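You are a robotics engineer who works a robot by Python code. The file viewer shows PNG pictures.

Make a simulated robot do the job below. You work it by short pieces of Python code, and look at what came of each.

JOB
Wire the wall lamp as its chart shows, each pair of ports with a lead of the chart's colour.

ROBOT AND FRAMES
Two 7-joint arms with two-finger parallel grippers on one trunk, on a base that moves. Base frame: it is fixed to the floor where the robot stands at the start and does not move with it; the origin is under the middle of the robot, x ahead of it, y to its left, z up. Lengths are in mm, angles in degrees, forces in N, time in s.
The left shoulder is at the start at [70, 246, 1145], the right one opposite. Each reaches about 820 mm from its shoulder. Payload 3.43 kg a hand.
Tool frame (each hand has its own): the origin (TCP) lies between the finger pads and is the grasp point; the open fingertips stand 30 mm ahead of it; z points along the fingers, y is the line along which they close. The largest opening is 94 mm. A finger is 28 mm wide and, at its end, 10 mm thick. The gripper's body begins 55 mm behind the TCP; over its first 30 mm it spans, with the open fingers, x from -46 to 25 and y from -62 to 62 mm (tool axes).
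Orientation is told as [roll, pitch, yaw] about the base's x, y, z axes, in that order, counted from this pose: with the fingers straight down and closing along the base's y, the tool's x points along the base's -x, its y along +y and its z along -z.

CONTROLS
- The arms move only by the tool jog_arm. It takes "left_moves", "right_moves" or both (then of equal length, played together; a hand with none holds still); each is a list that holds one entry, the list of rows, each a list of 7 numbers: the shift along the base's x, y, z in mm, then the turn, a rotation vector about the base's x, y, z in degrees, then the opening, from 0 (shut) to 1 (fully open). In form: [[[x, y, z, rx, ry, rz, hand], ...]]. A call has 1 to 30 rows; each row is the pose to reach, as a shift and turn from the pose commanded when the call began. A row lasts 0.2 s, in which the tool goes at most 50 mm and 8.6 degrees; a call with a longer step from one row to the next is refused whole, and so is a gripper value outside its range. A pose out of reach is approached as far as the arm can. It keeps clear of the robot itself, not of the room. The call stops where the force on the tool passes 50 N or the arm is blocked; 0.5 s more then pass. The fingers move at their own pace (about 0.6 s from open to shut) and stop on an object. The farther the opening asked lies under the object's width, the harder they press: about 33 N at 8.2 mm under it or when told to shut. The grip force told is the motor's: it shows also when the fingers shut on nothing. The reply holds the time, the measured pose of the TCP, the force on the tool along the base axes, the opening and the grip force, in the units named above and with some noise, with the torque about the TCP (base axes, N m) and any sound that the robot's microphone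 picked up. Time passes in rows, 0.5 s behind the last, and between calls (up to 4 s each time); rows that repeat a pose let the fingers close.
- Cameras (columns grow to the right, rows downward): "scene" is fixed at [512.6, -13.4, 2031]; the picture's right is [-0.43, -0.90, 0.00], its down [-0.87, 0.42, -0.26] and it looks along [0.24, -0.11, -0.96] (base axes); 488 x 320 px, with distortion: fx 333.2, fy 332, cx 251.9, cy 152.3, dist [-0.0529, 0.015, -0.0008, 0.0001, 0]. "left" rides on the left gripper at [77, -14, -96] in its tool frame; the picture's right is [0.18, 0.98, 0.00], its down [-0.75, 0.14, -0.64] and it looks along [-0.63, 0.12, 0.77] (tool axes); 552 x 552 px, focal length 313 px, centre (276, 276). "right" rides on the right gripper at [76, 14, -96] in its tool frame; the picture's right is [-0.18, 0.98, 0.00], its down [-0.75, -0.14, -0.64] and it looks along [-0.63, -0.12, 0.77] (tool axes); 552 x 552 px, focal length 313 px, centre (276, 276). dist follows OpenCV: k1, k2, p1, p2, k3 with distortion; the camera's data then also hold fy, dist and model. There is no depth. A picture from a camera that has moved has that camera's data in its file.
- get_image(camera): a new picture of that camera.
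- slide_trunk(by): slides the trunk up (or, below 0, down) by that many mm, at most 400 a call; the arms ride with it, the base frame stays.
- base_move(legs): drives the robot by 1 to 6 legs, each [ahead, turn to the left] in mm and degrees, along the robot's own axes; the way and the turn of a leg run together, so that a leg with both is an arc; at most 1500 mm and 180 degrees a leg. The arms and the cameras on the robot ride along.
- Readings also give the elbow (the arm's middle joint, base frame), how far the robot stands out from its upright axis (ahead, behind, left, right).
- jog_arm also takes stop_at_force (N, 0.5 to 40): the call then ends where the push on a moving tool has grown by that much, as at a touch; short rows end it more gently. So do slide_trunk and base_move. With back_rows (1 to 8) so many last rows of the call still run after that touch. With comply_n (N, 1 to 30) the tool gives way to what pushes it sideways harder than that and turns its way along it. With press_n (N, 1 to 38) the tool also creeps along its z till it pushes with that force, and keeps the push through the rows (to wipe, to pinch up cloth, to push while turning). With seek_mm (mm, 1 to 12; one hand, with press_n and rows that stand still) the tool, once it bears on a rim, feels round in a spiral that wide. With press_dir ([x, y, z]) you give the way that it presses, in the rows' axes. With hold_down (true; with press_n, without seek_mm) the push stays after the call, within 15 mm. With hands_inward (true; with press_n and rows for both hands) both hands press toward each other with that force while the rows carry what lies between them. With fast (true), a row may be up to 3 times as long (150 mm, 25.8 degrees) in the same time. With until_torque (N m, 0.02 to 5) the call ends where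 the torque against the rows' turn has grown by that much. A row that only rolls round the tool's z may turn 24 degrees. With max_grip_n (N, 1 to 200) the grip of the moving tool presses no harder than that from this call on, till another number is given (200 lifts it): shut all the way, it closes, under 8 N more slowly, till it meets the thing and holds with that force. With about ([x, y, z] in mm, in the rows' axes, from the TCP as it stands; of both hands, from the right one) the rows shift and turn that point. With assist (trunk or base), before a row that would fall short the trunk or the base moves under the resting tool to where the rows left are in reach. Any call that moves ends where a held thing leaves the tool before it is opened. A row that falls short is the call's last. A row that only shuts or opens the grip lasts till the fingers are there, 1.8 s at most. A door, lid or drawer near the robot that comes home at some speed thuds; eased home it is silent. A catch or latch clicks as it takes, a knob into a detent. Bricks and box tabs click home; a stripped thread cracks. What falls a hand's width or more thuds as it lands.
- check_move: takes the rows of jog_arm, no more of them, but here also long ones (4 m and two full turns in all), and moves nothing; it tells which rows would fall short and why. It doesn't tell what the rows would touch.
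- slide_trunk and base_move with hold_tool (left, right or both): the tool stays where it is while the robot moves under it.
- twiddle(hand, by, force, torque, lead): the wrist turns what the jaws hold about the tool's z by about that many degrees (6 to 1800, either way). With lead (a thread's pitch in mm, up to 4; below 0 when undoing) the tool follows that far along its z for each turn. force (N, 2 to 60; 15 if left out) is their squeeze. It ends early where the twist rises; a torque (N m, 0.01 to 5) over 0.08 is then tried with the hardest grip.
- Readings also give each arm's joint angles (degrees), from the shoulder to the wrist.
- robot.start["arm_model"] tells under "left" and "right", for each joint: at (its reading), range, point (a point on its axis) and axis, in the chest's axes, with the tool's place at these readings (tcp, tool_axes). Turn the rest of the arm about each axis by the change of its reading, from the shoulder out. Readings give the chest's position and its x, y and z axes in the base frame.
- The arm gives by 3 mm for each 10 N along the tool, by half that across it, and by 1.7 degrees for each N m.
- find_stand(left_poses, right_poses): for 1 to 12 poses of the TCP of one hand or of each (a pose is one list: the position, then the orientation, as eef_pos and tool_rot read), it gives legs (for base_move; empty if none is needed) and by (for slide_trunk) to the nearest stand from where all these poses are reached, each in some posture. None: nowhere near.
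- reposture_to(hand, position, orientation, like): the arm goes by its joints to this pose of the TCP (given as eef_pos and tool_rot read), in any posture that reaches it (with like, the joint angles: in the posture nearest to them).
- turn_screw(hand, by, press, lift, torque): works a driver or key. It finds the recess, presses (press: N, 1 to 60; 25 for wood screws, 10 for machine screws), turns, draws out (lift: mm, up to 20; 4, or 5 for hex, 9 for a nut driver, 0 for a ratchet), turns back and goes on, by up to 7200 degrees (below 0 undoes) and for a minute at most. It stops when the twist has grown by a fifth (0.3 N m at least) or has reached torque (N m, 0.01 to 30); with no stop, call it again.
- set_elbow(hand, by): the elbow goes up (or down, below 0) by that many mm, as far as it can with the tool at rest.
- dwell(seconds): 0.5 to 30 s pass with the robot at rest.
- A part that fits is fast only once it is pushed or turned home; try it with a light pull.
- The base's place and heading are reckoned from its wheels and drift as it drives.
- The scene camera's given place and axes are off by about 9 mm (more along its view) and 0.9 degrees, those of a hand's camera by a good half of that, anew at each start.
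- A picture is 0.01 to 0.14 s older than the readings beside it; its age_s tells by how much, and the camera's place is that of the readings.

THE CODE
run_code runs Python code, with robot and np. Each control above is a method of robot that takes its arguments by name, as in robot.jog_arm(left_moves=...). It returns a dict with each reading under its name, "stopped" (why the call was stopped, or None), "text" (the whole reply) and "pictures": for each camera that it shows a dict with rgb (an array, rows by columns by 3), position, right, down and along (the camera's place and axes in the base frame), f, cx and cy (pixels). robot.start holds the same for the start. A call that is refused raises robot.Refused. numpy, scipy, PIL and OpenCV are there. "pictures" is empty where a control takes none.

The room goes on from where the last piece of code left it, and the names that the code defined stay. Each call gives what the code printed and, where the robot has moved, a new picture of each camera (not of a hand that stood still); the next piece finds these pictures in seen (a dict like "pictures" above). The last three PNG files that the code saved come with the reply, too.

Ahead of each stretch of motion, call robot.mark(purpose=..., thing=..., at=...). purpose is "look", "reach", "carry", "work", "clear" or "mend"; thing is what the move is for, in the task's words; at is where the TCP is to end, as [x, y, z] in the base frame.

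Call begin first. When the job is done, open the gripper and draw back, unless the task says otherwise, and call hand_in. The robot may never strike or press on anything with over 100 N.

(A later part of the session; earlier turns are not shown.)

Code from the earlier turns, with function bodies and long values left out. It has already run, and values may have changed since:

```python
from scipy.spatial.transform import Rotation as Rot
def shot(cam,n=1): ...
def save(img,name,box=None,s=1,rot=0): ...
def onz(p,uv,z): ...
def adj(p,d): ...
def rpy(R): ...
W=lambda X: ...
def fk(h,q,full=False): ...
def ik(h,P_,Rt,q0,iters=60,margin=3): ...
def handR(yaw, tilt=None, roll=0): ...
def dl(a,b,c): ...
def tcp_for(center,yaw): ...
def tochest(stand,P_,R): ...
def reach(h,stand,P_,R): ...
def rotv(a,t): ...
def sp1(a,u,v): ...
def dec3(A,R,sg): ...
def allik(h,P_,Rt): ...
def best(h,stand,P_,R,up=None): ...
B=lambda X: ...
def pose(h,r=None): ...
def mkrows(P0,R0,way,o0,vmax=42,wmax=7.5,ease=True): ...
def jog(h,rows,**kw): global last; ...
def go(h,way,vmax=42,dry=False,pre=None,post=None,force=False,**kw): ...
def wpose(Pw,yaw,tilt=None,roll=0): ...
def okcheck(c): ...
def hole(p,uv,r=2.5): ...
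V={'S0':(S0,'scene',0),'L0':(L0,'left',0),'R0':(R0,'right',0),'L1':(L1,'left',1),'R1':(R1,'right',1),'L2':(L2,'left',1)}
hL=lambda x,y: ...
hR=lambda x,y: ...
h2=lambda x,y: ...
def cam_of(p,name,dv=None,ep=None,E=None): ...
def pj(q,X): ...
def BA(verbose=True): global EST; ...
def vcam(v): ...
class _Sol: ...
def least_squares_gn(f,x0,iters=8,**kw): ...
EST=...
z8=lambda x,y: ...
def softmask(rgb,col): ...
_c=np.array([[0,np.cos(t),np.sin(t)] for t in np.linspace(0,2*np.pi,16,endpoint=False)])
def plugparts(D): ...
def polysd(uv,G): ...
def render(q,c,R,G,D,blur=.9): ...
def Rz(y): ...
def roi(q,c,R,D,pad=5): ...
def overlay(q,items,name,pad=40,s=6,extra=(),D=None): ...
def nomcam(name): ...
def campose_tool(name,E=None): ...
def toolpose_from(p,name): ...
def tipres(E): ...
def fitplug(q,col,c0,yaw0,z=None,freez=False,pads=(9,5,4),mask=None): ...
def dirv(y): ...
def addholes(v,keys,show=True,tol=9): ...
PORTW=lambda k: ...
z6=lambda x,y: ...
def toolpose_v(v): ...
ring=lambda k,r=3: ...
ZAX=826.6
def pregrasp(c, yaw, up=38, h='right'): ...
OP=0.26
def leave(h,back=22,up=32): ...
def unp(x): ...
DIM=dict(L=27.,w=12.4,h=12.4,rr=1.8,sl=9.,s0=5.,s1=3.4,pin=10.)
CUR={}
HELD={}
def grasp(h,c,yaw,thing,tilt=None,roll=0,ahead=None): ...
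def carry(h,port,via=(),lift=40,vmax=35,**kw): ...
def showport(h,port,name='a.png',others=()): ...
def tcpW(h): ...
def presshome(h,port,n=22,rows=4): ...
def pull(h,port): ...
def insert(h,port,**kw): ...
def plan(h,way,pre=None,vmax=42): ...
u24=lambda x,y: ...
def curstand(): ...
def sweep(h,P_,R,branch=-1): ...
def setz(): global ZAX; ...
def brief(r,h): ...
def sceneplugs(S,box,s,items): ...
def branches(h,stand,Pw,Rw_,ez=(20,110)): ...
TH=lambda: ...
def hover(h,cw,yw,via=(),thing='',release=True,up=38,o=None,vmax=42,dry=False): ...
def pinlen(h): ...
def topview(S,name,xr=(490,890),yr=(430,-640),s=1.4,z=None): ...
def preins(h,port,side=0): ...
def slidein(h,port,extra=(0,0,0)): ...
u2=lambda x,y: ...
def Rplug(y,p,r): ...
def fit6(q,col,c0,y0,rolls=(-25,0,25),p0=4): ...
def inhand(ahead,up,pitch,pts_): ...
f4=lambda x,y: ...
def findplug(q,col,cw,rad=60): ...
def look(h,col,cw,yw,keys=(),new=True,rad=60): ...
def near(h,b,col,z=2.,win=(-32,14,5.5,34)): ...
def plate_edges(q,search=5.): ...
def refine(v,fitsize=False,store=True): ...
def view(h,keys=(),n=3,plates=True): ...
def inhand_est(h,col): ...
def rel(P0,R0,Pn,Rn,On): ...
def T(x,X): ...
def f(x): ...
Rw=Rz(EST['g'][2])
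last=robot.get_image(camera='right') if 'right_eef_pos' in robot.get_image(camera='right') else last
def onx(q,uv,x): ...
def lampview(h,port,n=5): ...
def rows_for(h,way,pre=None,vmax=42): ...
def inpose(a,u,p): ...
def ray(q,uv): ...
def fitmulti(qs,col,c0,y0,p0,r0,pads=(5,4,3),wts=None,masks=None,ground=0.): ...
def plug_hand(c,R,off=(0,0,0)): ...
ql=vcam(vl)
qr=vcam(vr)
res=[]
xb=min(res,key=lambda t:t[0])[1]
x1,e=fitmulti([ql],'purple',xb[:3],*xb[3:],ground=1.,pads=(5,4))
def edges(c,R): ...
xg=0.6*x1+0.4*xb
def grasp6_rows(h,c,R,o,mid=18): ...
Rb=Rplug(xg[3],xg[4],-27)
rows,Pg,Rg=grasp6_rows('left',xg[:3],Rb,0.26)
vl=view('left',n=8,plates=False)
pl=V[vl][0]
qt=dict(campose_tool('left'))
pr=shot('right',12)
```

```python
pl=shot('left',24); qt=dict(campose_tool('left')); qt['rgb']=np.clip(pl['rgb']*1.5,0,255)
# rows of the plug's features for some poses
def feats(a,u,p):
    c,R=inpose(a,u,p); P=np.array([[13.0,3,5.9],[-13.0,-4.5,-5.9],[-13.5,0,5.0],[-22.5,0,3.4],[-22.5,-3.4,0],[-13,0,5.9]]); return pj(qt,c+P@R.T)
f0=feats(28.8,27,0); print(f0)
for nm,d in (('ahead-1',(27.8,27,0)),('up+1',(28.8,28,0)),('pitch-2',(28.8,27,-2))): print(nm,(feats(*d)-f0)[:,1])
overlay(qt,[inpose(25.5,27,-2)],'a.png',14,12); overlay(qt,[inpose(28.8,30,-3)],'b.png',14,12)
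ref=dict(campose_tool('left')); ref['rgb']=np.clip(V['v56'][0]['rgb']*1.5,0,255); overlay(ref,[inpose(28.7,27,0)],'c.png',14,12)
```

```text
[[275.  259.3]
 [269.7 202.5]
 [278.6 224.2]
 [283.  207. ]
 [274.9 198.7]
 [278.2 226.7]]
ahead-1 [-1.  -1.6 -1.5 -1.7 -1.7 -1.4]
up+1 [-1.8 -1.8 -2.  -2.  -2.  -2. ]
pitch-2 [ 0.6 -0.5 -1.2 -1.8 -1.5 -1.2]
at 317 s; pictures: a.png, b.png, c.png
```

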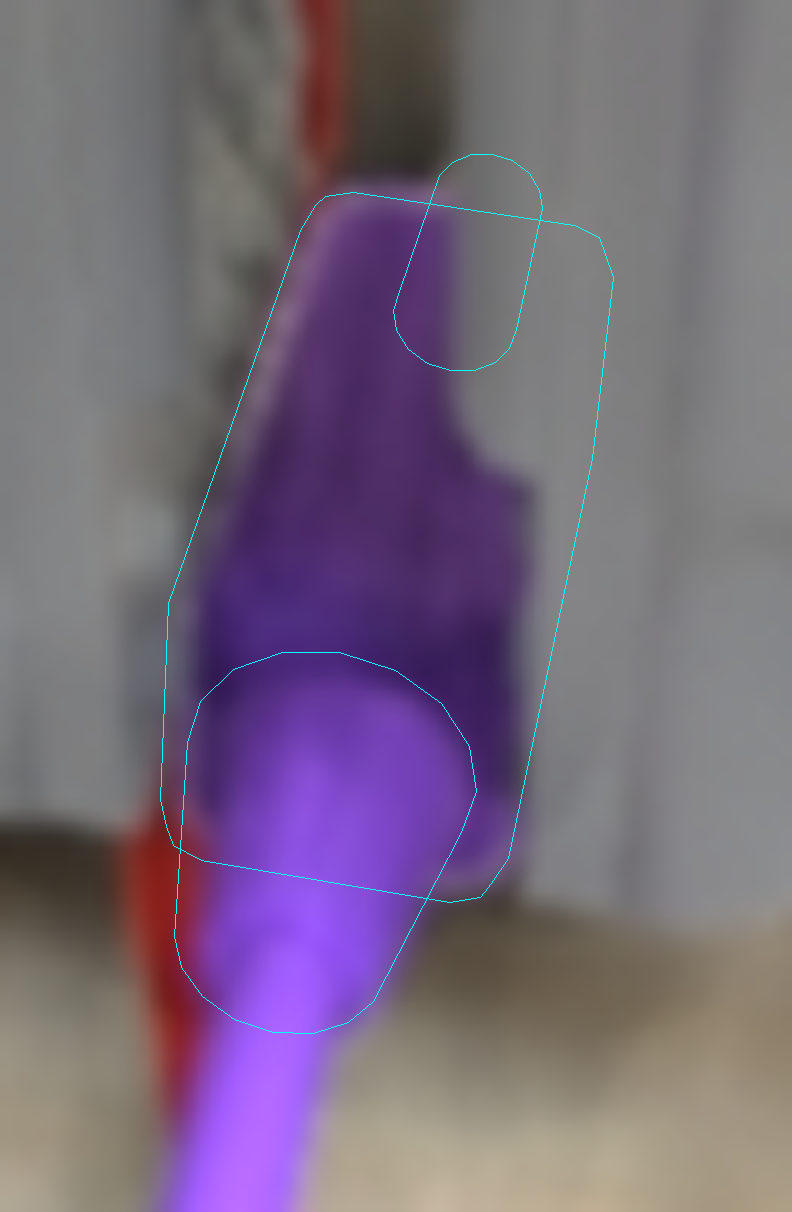

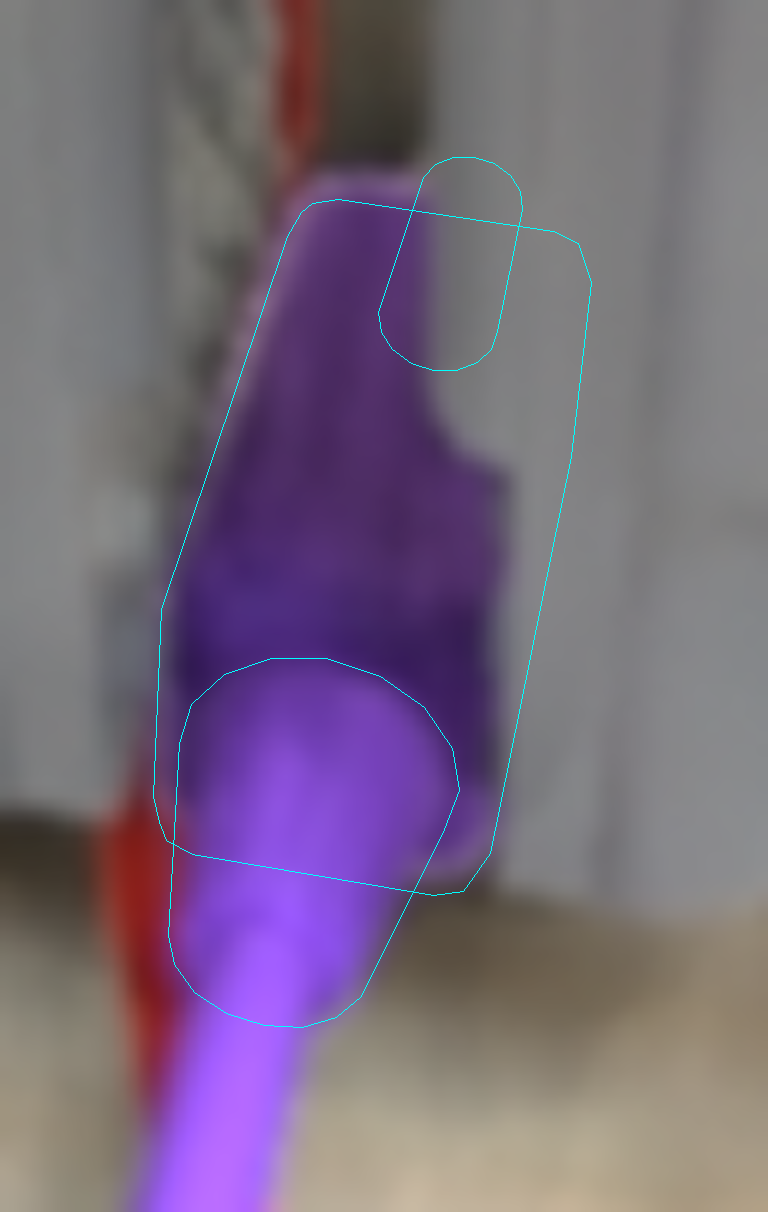

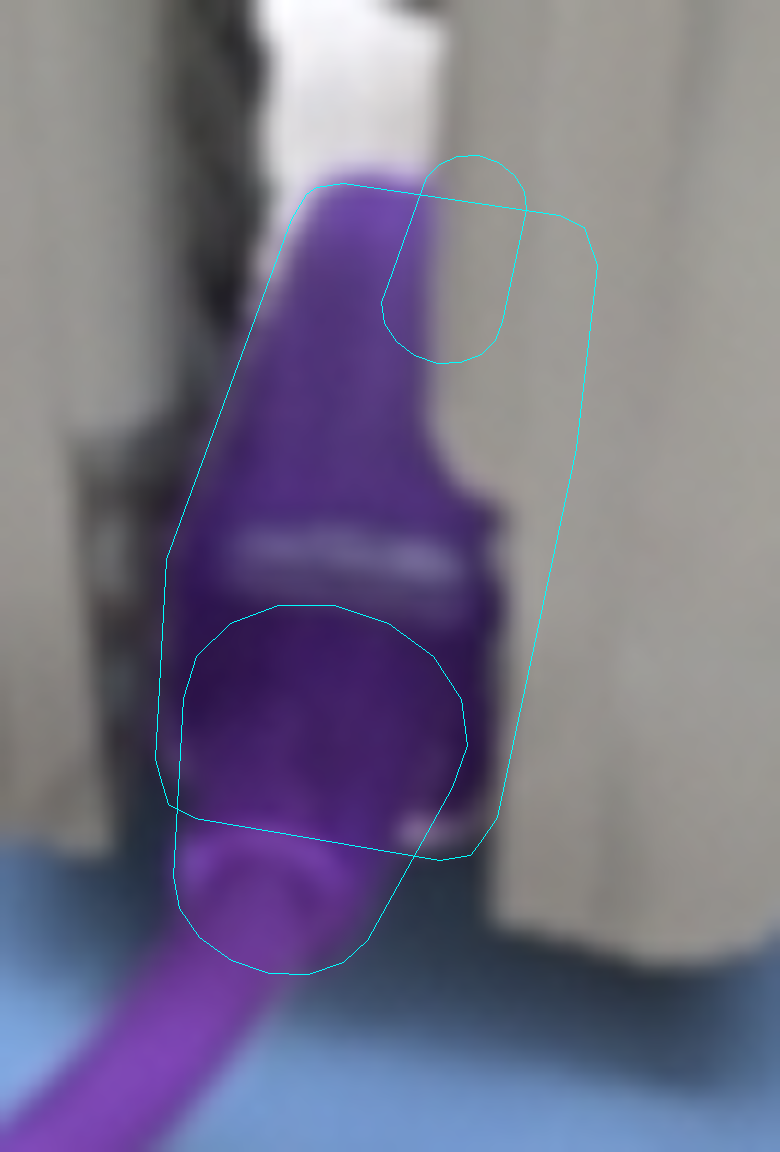

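```python
h='left'; HELD[h].update(ahead=25.9,up=29.0,tilt=19.5)
def ppose(Pw,y,p=0,r=0,tilt=None): return B(Pw),Rw@Rplug(y,p,r)@handR(0,tilt)
P0,R0=pose(h); robot.mark(purpose='carry',thing='purple lead to DRIVER 3',at=preins(h,'d3')[0].tolist())
way=[(P0+B([-4,-4,28]),R0,0),(*ppose((668,-45,918),-160,24,-14),0),(*ppose((705,-112,928),-98,7,-4),0),(*ppose((768,-148,926),-28,0,0,20.5),0)]
r=go(h,way,vmax=30)
if r:
    v=view(h); inhand_est(h,'purple')
    topview(shot('scene',10),'a.png',xr=(540,880),yr=(340,-240),s=2.5); pr=shot('right',16); save(pr['rgb'],'b.png',(280,130,552,350),5,180)
```

```text
rows 25 check: every row is in reach
  t 322.1  | W [ 769.4 -149.1  926.3] F [-0.2 -0.4 -0.4] open 11.5 grip 32.8 q [130.  -8.  33.  88. -40. -40.  67.]
  plates: 97 edges, rms px 0.12 TCP W [ 768.4 -148.6  925.4] change [-1.   0.5 -0.5] 
  view v62 TCP W [ 768.4 -148.6  925.4] rpy [  0.1 -20.3 -37.6]
  front edge row 256.2 model 252.7
at 322 s; pictures: scene, left, a.png, b.png
```

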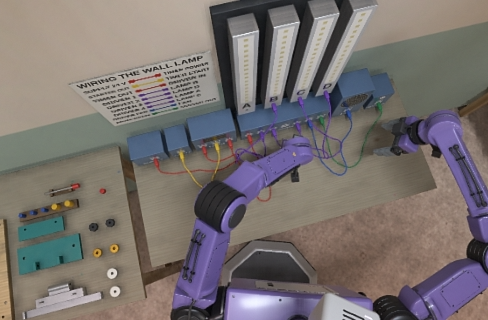

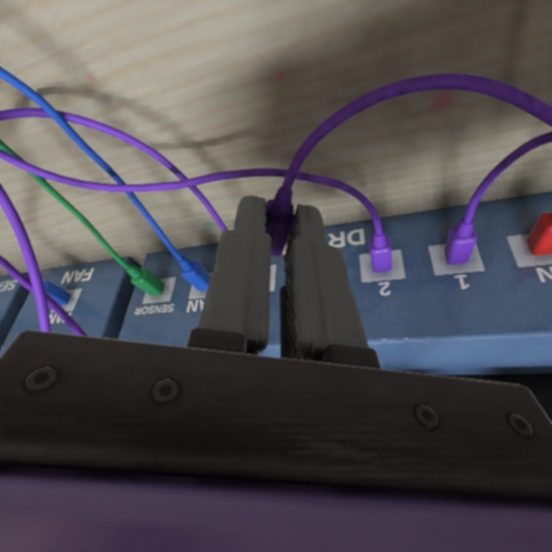

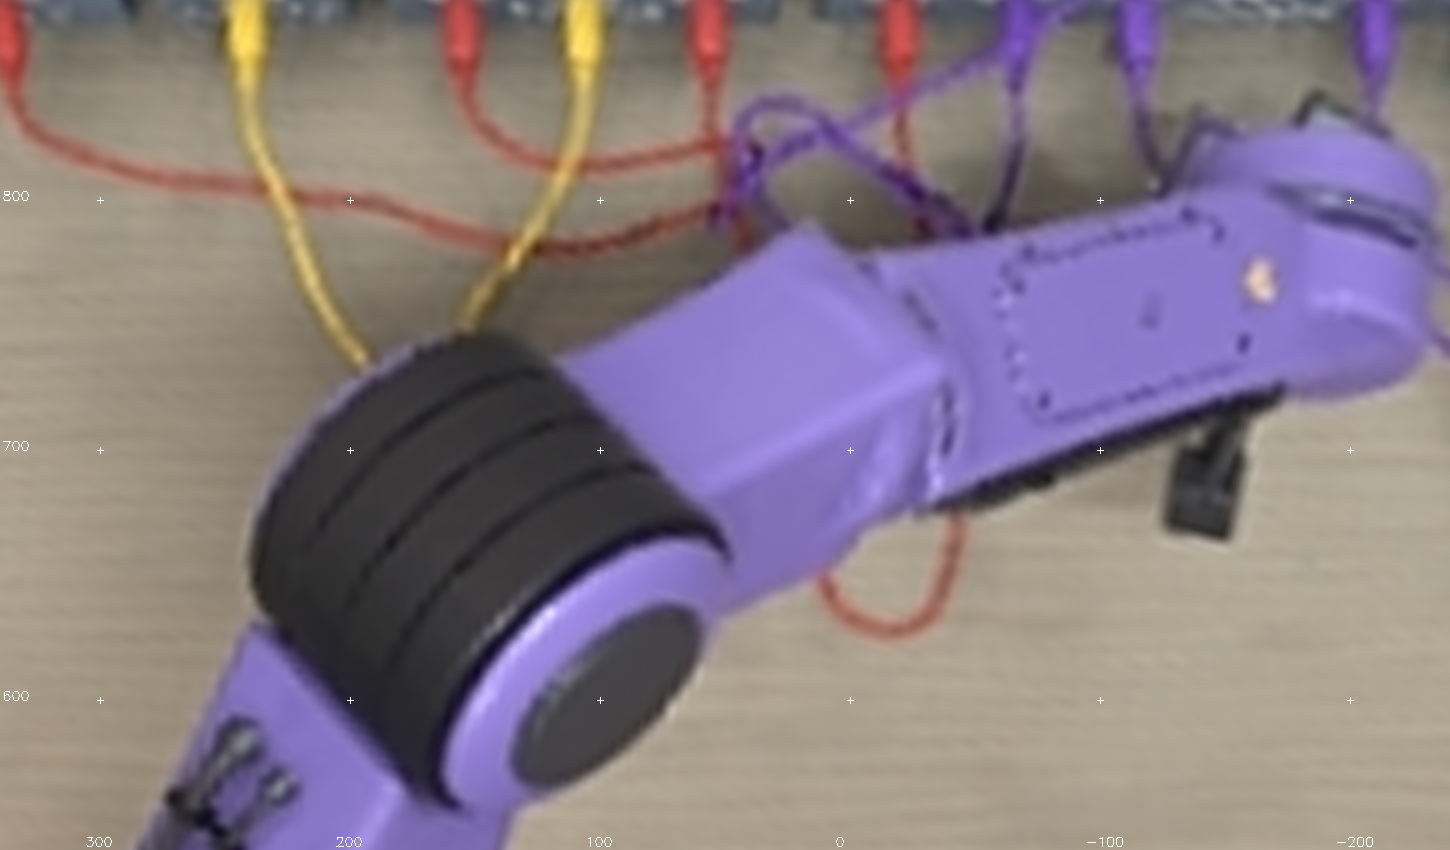

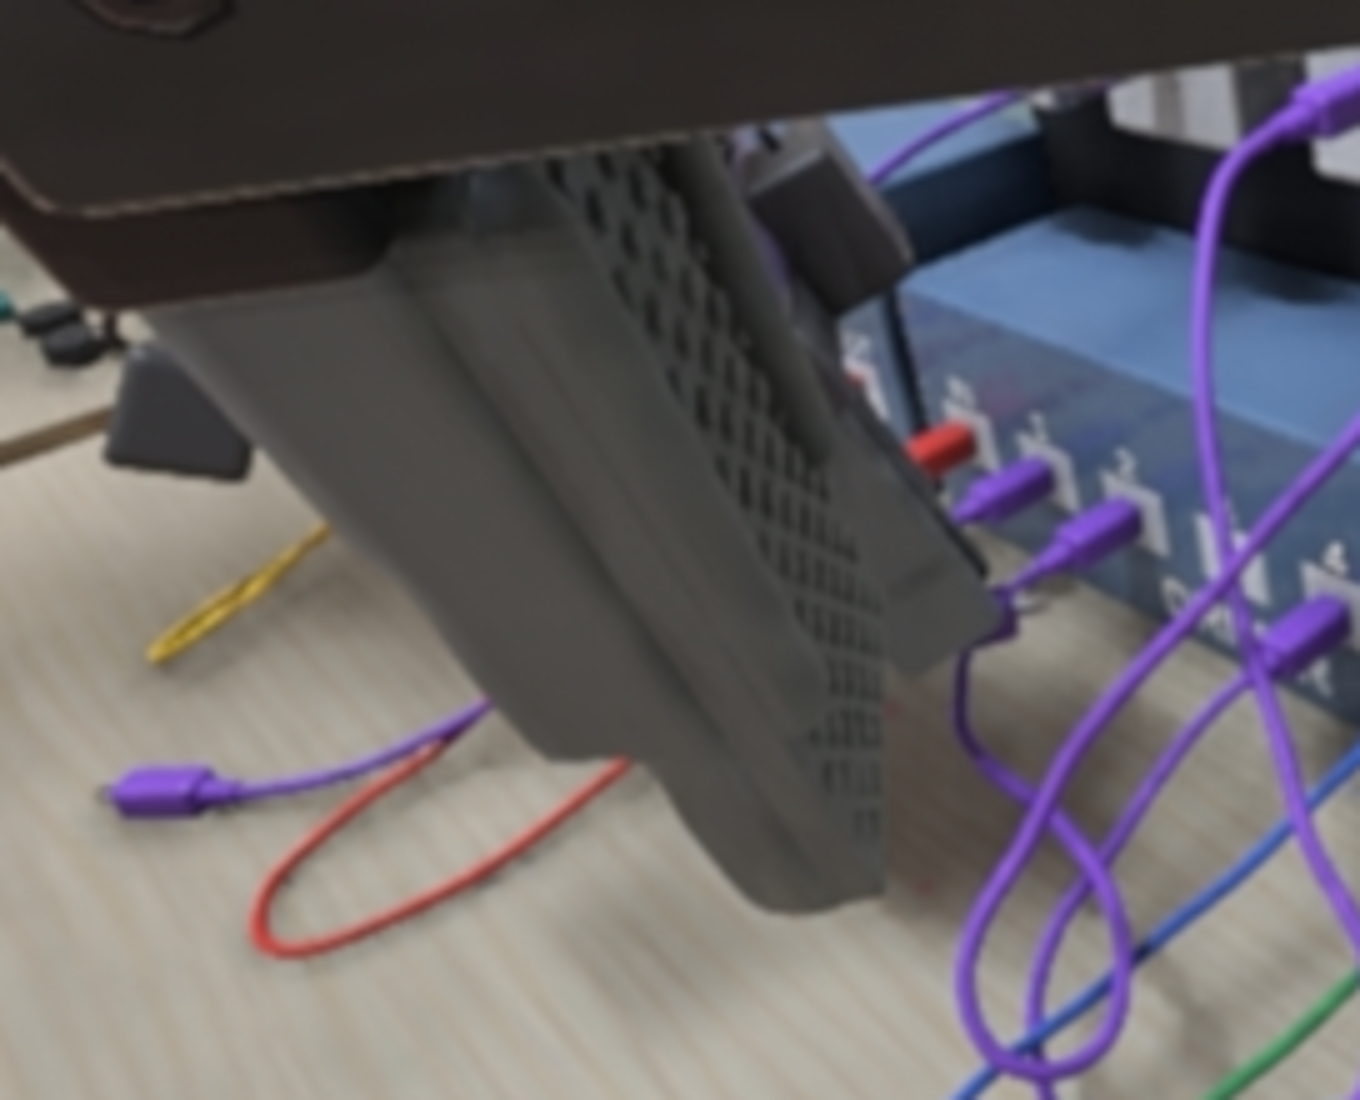

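```python
vr=view('right',n=24,plates=False); qr=vcam(vr); Pv,Rv=toolpose_v(CUR['left'])
def world_in(a,u,p):
    c,R=inpose(a,u,p); return Pv+Rv@c,Rv@R
s=1 if (Rv[:,1]@(qr['position']-Pv))>0 else -1
tip=np.array([Pv+Rv@np.array([sx,s*sy,30.]) for sx in (-14,-9,9,14) for sy in (6,16)])
overlay(qr,[world_in(27.6,28.4,-3.6)],'a.png',16,18,extra=[tip]); 
print(pj(qr,tip).round(1))
for d in ((28.8,29.1,-4),(25.1,27,-3.3)):
    c,R=world_in(*d); print(d,pj(qr,c+np.array([[13.5,0,0],[23.5,0,0]])@R.T).round(1))
save(qr['rgb'],'b.png',(335,205,385,250),22,180)
```

```text
view v63 TCP W [ 686.8 -400.6 1072. ] rpy [  0.1 -23.4  42.1]
[[351.5 227.6]
 [350.4 223.4]
 [355.  225.5]
 [353.9 221.2]
 [367.3 217.9]
 [366.5 213.4]
 [370.8 215.8]
 [370.  211.3]]
(28.8, 29.1, -4) [[348.4 226.9]
 [340.8 229.1]]
(25.1, 27, -3.3) [[351.4 227.5]
 [343.8 229.6]]
at 322 s; pictures: a.png, b.png
```

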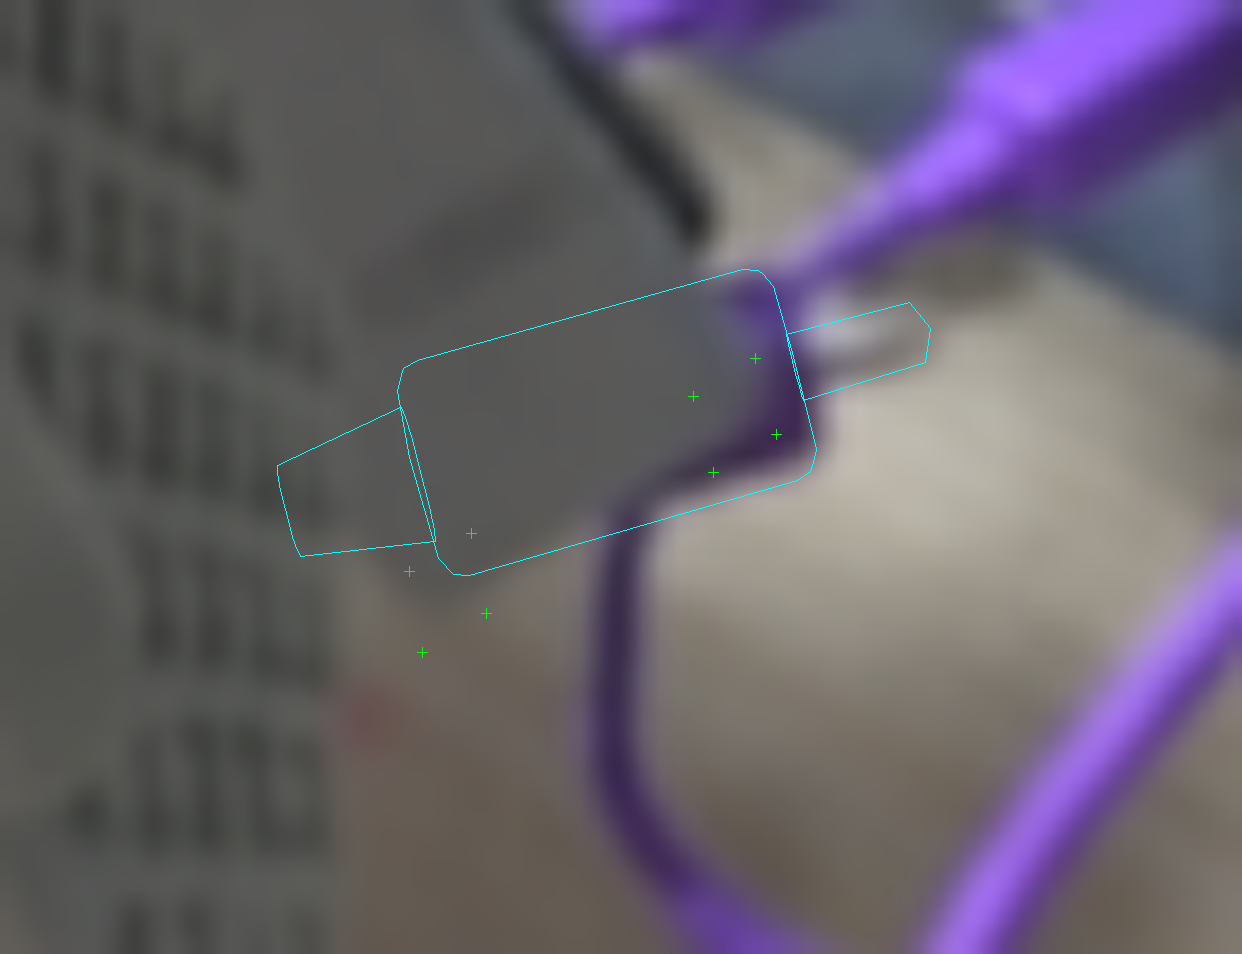

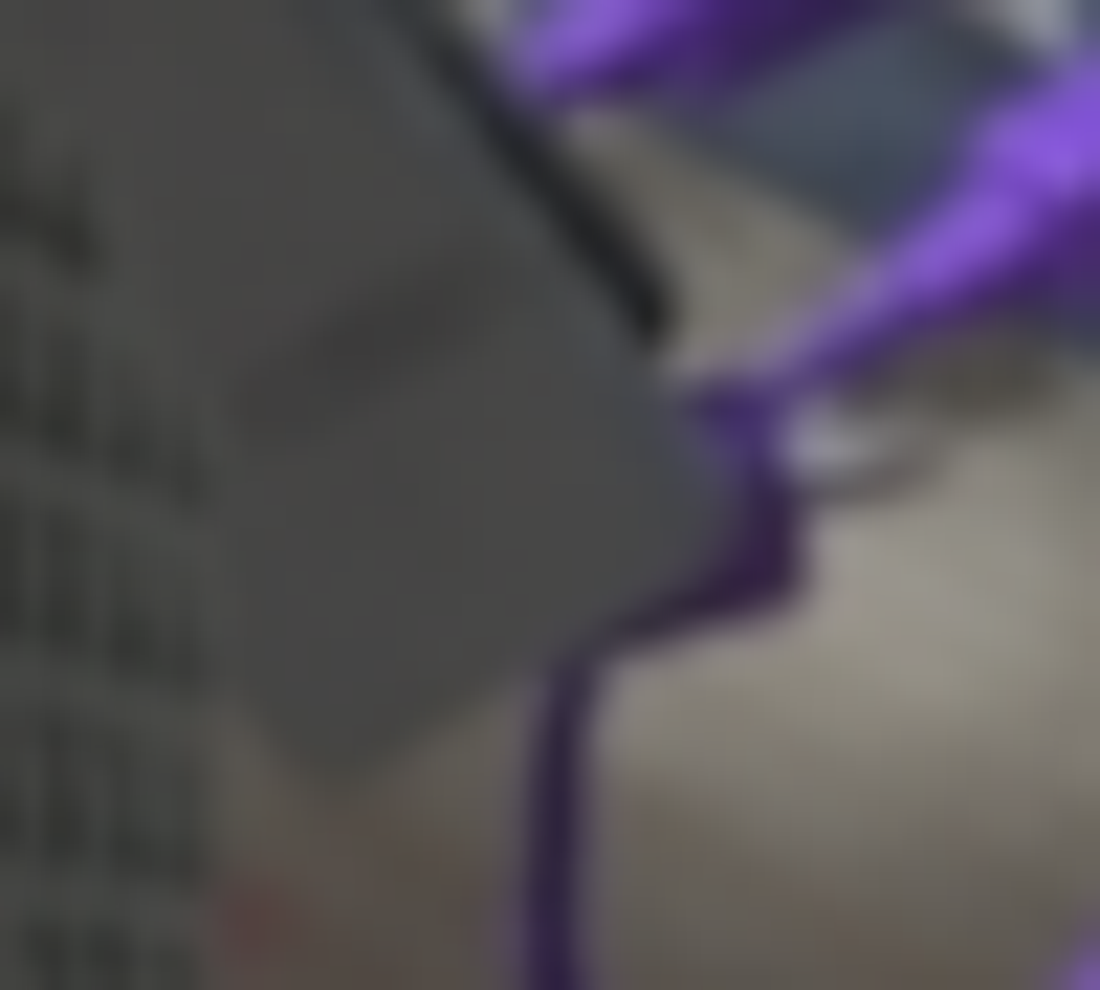

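```python
HELD[h].update(ahead=26.2,up=29.1,tilt=19.5)
def preins2(h,port,side=0): return wpose(PORTW(port)+[-11-pinlen(h)-HELD[h]['ahead']-abs(side)*.6,side,HELD[h]['up']],0,HELD[h].get('tilt'))
def showport2(h,port,name='a.png'):
    v=CUR[h]; q=vcam(v); Pv,Rv=toolpose_v(v); Rp=Rv@handR(0,HELD[h].get('tilt')).T
    c=Pv+Rp@np.array([HELD[h]['ahead']-13.5,0,-HELD[h]['up']])
    overlay(q,[(c,Rp)],name,28,8,extra=[EST['X'][port]+(_c[::2]*3)@Rw.T]); print('  port - plug shoulder (W):',W(EST['X'][port]-(c+Rp[:,0]*13.5)))
r=go(h,[(*wpose((803,-156,912),-8,19.5),0),(*preins2(h,'d3',-3),0)],vmax=18)
v=view(h,n=6); showport2(h,'d3'); pr=shot('right',16); save(pr['rgb'],'b.png',(280,180,400,330),8,180)
```

```text
rows 6 check: every row is in reach
  t 323.9  | W [ 820.2 -158.   893.2] F [-0.1 -0.   0.7] open 11.5 grip 33.2 q [118. -15.  27.  68. -32. -52.  89.]
  plates: 106 edges, rms px 0.14 TCP W [ 819.  -157.2  893.4] change [-0.6 -0.1  0.1] 
  view v64 TCP W [ 819.  -157.2  893.4] rpy [ -0.3 -19.7  -9.9]
  port - plug shoulder (W): [25.7  3.   1. ]
at 324 s; pictures: scene, left, a.png, b.png
```

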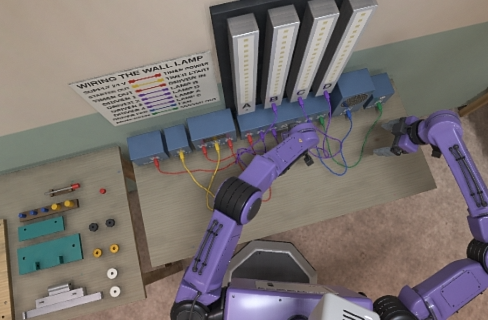

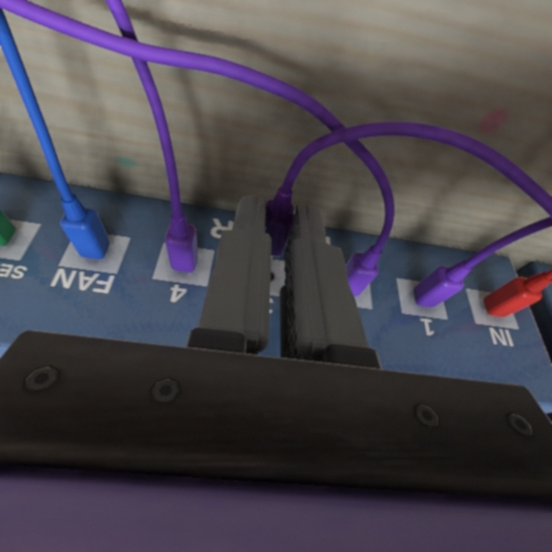

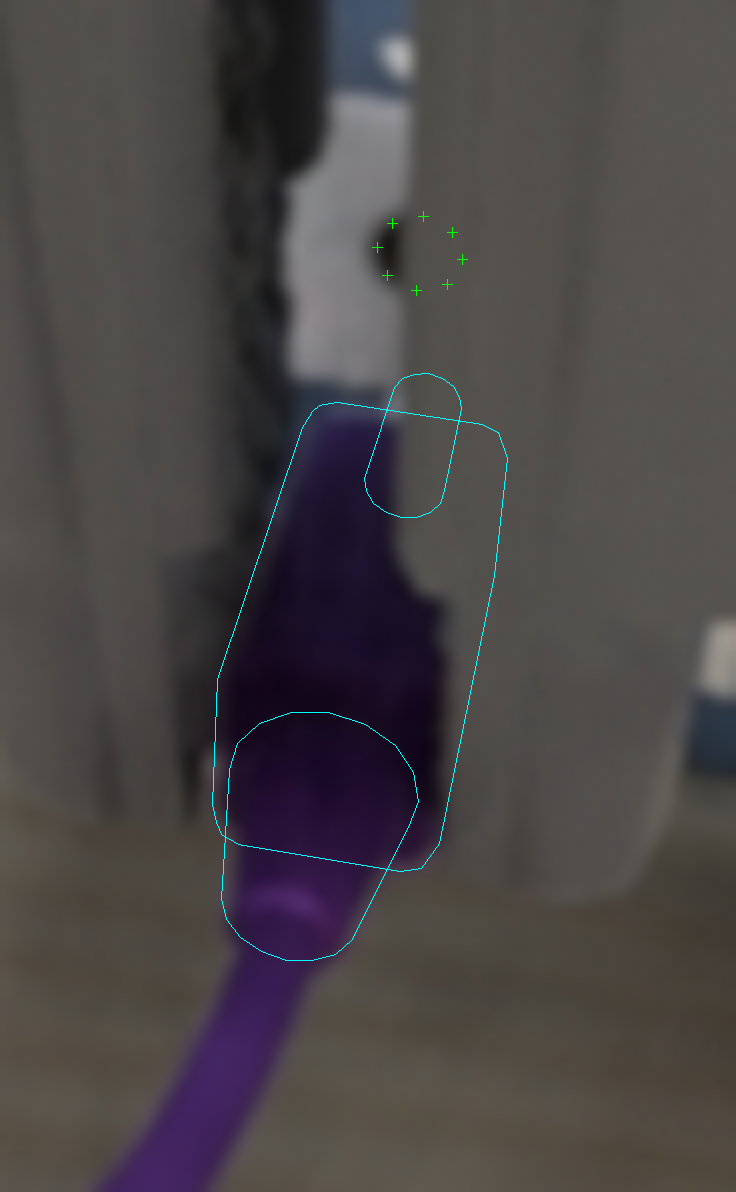

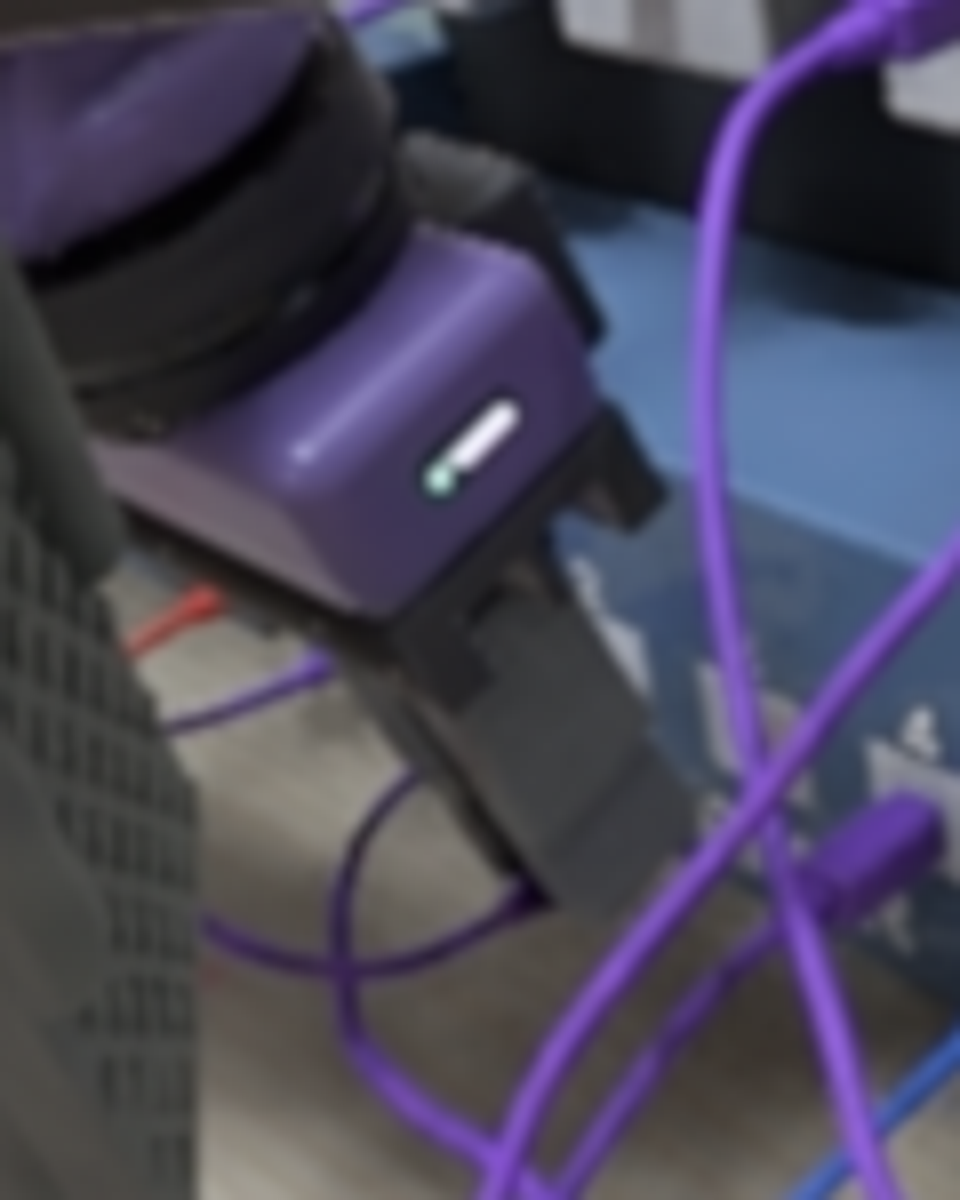

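```python
HELD[h].update(ahead=25.8,up=29.2)
ok=slidein(h,'d3')
if ok:
    sn='snap' in last['text']
    sn=presshome(h,'d3',n=25,rows=5) or sn
    if sn: print('HOLDS' if pull(h,'d3') else 'PULL UNCLEAR')
    else: print('NO SNAP')
else: print('NOT IN THE HOLE')
v=view(h,n=6); showport2(h,'d3'); pr=shot('right',16); save(pr['rgb'],'b.png',(280,130,552,350),5,180); topview(shot('scene',10),'c.png',xr=(540,880),yr=(340,-240),s=2.5)
```

```text
t 326.4 STOP stopped in row 7 (left hand): the force on the tool changed by as much as was asked; the comman | W [ 836.6 -153.4  895.4] F [-0.3 -0.2  0.5] open 11.5 grip 33.5 q [116. -14.  27.  64. -30. -55.  86.]
  from home [-8.5  0.7  1.2]
  t 327.8  | W [ 846.1 -154.3  895.9] F [-13.3   1.8  -0.3] open 11.5 grip 33.0 q [114. -14.  28.  59. -29. -58.  84.]
   > heard: snap
  from home [ 0.1 -0.1  1.4]
  t 329.5  | W [ 845.6 -154.3  895.4] F [ 1.8  1.8 -0.2] open 11.5 grip 33.1 q [115. -14.  27.  61. -30. -56.  85.]
  after pull: moved [ 0.2  0.5 -0. ] F [ 1.8  1.8 -0.2]
HOLDS
  plates: 83 edges, rms px 0.13 TCP W [ 844.3 -154.1  895.2] change [-1.3  0.2 -0.8] 
  view v65 TCP W [ 844.3 -154.1  895.2] rpy [ -0.1 -19.4  -9.8]
  port - plug shoulder (W): [ 1.  -0.2 -0.5]
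at 330 s; pictures: scene, left, a.png, b.png, c.png
```

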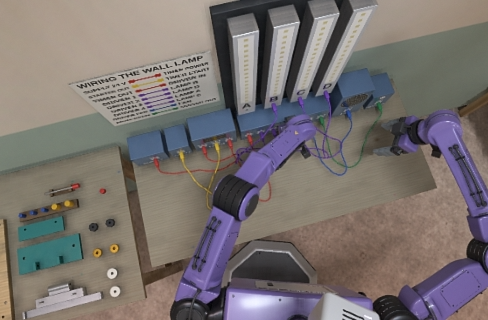

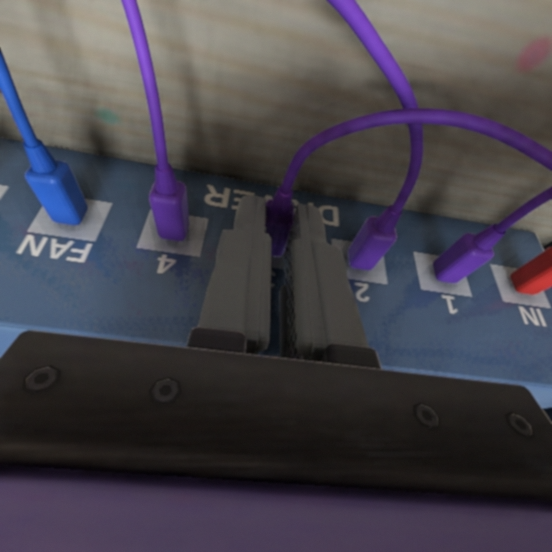

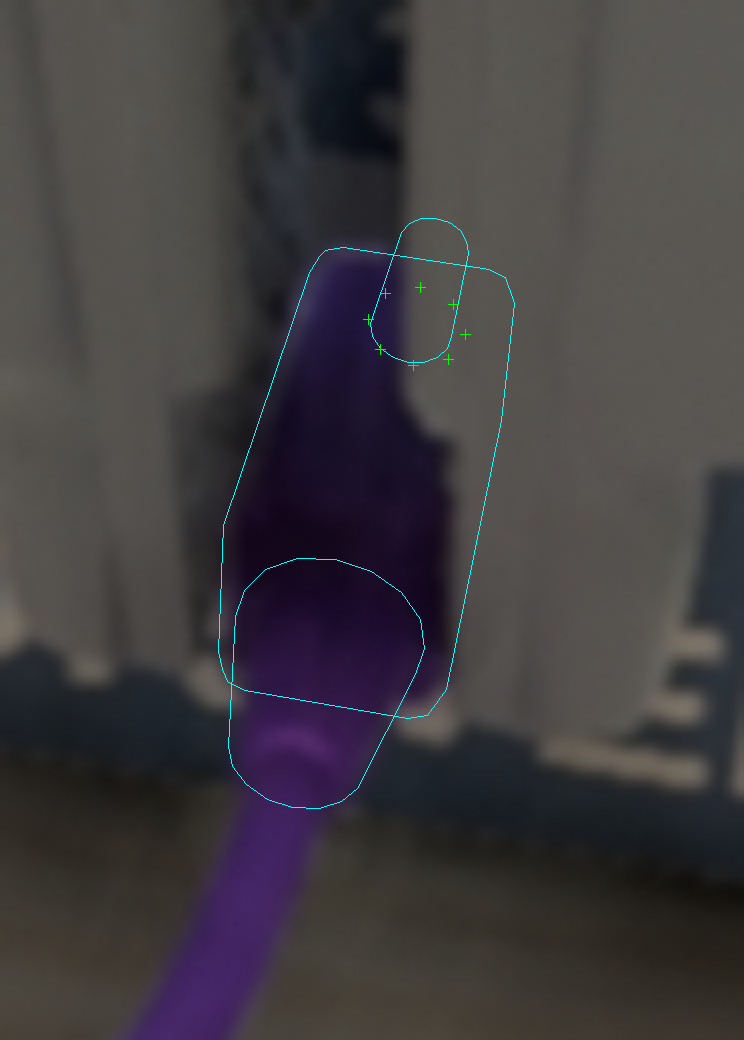

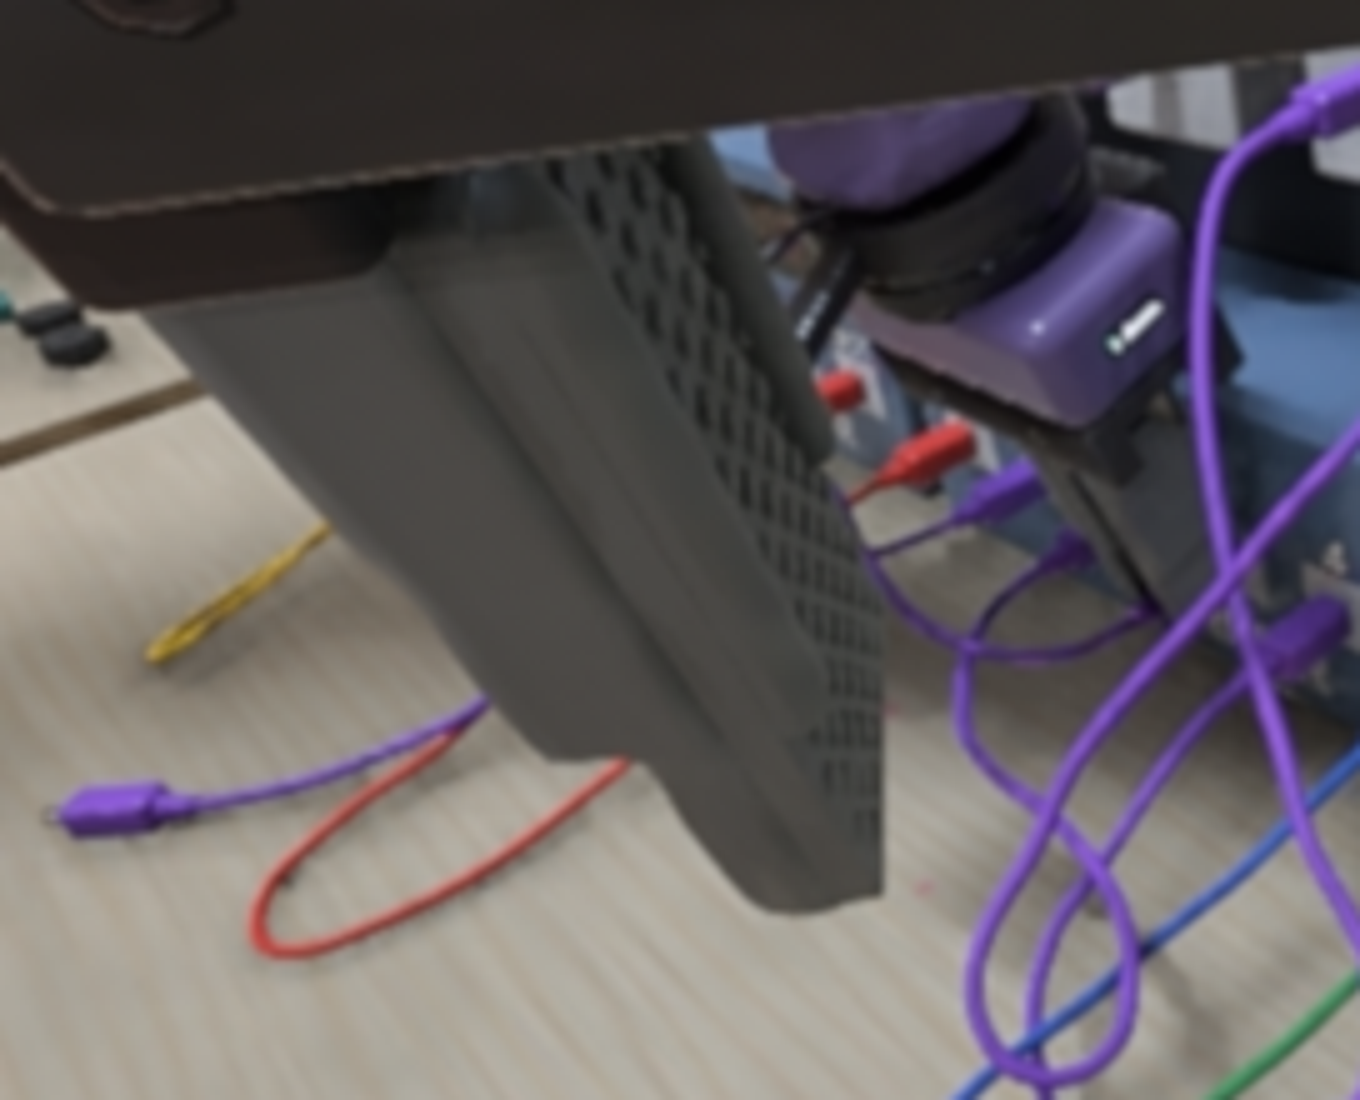

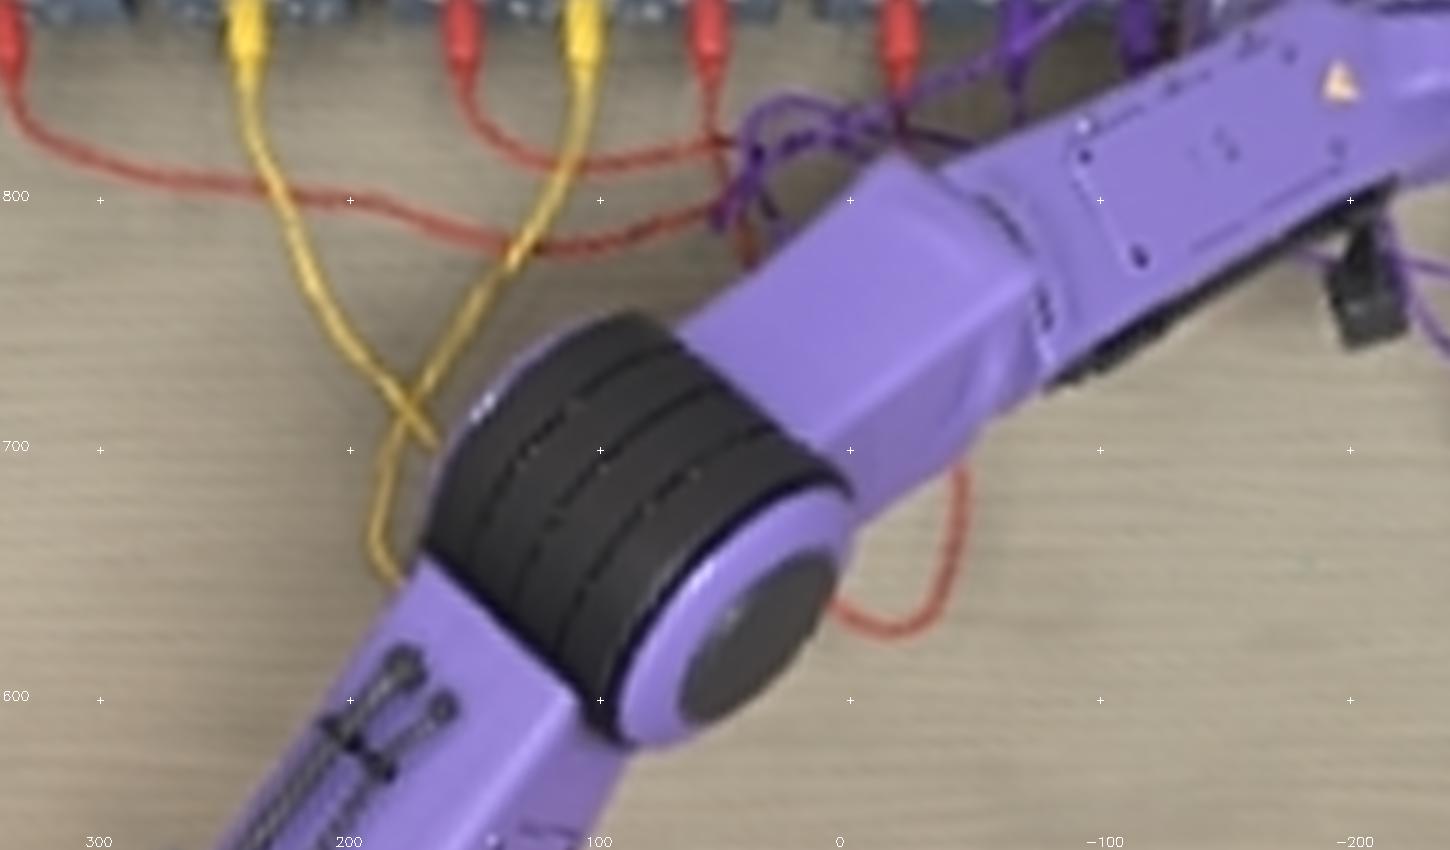

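```python
vr=view('right',n=12,plates=False); qr=vcam(vr)
u=(552-115/5,350-808/5); c0=onz(qr,u,ZAX); print(W(c0))
bb=min([fitplug(qr,'purple',c0,y_+TH(),ZAX,pads=(5,4,3)) for y_ in (135,150,165)],key=lambda t:t[2]); print(W(bb[0]),bb[1]-TH(),bb[2]); overlay(qr,[(bb[0],Rz(bb[1]))],'a.png',25,12)
cw=W(bb[0]); yw=bb[1]-TH()-360
Pp,Rp=pregrasp(B(cw),yw+TH(),38,'left')
P0,R0=pose('left')
way=[(P0+B([-26,0,24]),R0,OP),(*wpose((750,-125,945),-35),OP),(*wpose((655,-35,950),-120),OP),(Pp,Rp,OP)]
go('left',way,pre=[0.23],dry=True); sweep('left',*pregrasp(B(cw),yw+TH(),0,'left'))
H0=dict(HELD['left']); HELD['left']=dict(up=27,ahead=28.8,thing='purple lead'); print('A'); sweep('left',*preins('left','A')); HELD['left']=H0
```

```text
view v66 TCP W [ 687.5 -400.7 1071.7] rpy [  0.1 -23.4  42.1]
[617.   82.7 826.1]
[617.9  79.1 826.1] 129.49751198437238 0.1310261492669214
  rows 34 check: every row is in reach
    [ 135.   -7.   19.  114.   -4.  -53. -162.] m 10 elbow [291. 200. 183.]
    [ 137.  -14.   16.  114.    7.  -52. -171.] m 1 elbow [280. 169. 186.]
    [  53.   40.  110.  114.  -39. -152.  -76.] m 12 elbow [ 267.  411. -137.]
    [  62.   42.  100.  114.  -45. -138.  -86.] m 26 elbow [ 280.  418. -106.]
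    [  71.   42.   90.  114.  -47. -127.  -93.] m 30 elbow [292. 420. -74.]
    [  81.   42.   80.  114.  -48. -118.  -98.] m 30 elbow [301. 418. -42.]
    [  90.   40.   71.  114.  -47. -109. -104.] m 30 elbow [309. 411.  -9.]
    [  98.   37.   62.  114.  -46. -100. -109.] m 30 elbow [316. 401.  22.]
    [ 106.   33.   54.  114.  -45.  -92. -114.] m 30 elbow [320. 386.  53.]
    [ 112.   29.   47.  114.  -42.  -85. -119.] m 30 elbow [322. 367.  81.]
    [ 118.   24.   41.  114.  -38.  -78. -125.] m 30 elbow [322. 345. 107.]
    [ 122.   18.   35.  114.  -34.  -71. -131.] m 30 elbow [320. 320. 130.]
    [ 126.   12.   31.  114.  -28.  -65. -137.] m 30 elbow [316. 293. 149.]
    [ 130.    6.   26.  114.  -21.  -60. -145.] m 27 elbow [309. 263. 165.]
    [ 133.   -1.   23.  114.  -13.  -56. -153.] m 19 elbow [301. 232. 176.]
A
    [145.   2.  22.  90. -27. -52.  75.] m 25 elbow [259. 246. 221.]
    [147.  -3.  17.  90. -17. -48.  67.] m 20 elbow [252. 220. 226.]
    [148.  -9.  12.  90.  -7. -46.  59.] m 14 elbow [244. 194. 227.]
    [149. -15.   7.  90.   6. -44.  50.] m 8 elbow [237. 167. 225.]
    [150. -21.   2.  90.  18. -44.  42.] m 2 elbow [231. 141. 218.]
    [  61.   17.  141.   90.  -82. -155.  122.] m 6 elbow [ 328.  312. -117.]
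    [  65.   21.  135.   90.  -81. -148.  120.] m 12 elbow [331. 331. -98.]
    [  70.   25.  128.   90.  -79. -140.  118.] m 19 elbow [332. 348. -75.]
    [  76.   28.  120.   90.  -78. -133.  116.] m 27 elbow [332. 362. -51.]
    [  82.   31.  111.   90.  -76. -125.  115.] m 36 elbow [331. 372. -26.]
    [  89.   33.  103.   90.  -74. -118.  113.] m 44 elbow [329. 379.   1.]
    [  96.   34.   93.   90.  -71. -111.  111.] m 53 elbow [326. 382.  28.]
    [ 103.   34.   84.   90.  -69. -103.  109.] m 54 elbow [321. 382.  56.]
    [110.  32.  75.  90. -66. -96. 106.] m 54 elbow [316. 378.  83.]
    [117.  30.  66.  90. -63. -90. 104.] m 53 elbow [310. 370. 109.]
    [123.  28.  58.  90. -60. -83. 101.] m 47 elbow [303. 358. 133.]
    [128.  24.  50.  90. -55. -76.  97.] m 42 elbow [296. 344. 155.]
    [133.  20.  43.  90. -51. -70.  93.] m 37 elbow [288. 326. 175.]
    [137.  15.  37.  90. -45. -64.  89.] m 33 elbow [280. 306. 192.]
    [141.  10.  31.  90. -39. -59.  84.] m 29 elbow [272. 283. 206.]
    [144.   5.  25.  90. -31. -54.  78.] m 26 elbow [264. 259. 217.]
at 330 s; pictures: scene, a.png
```

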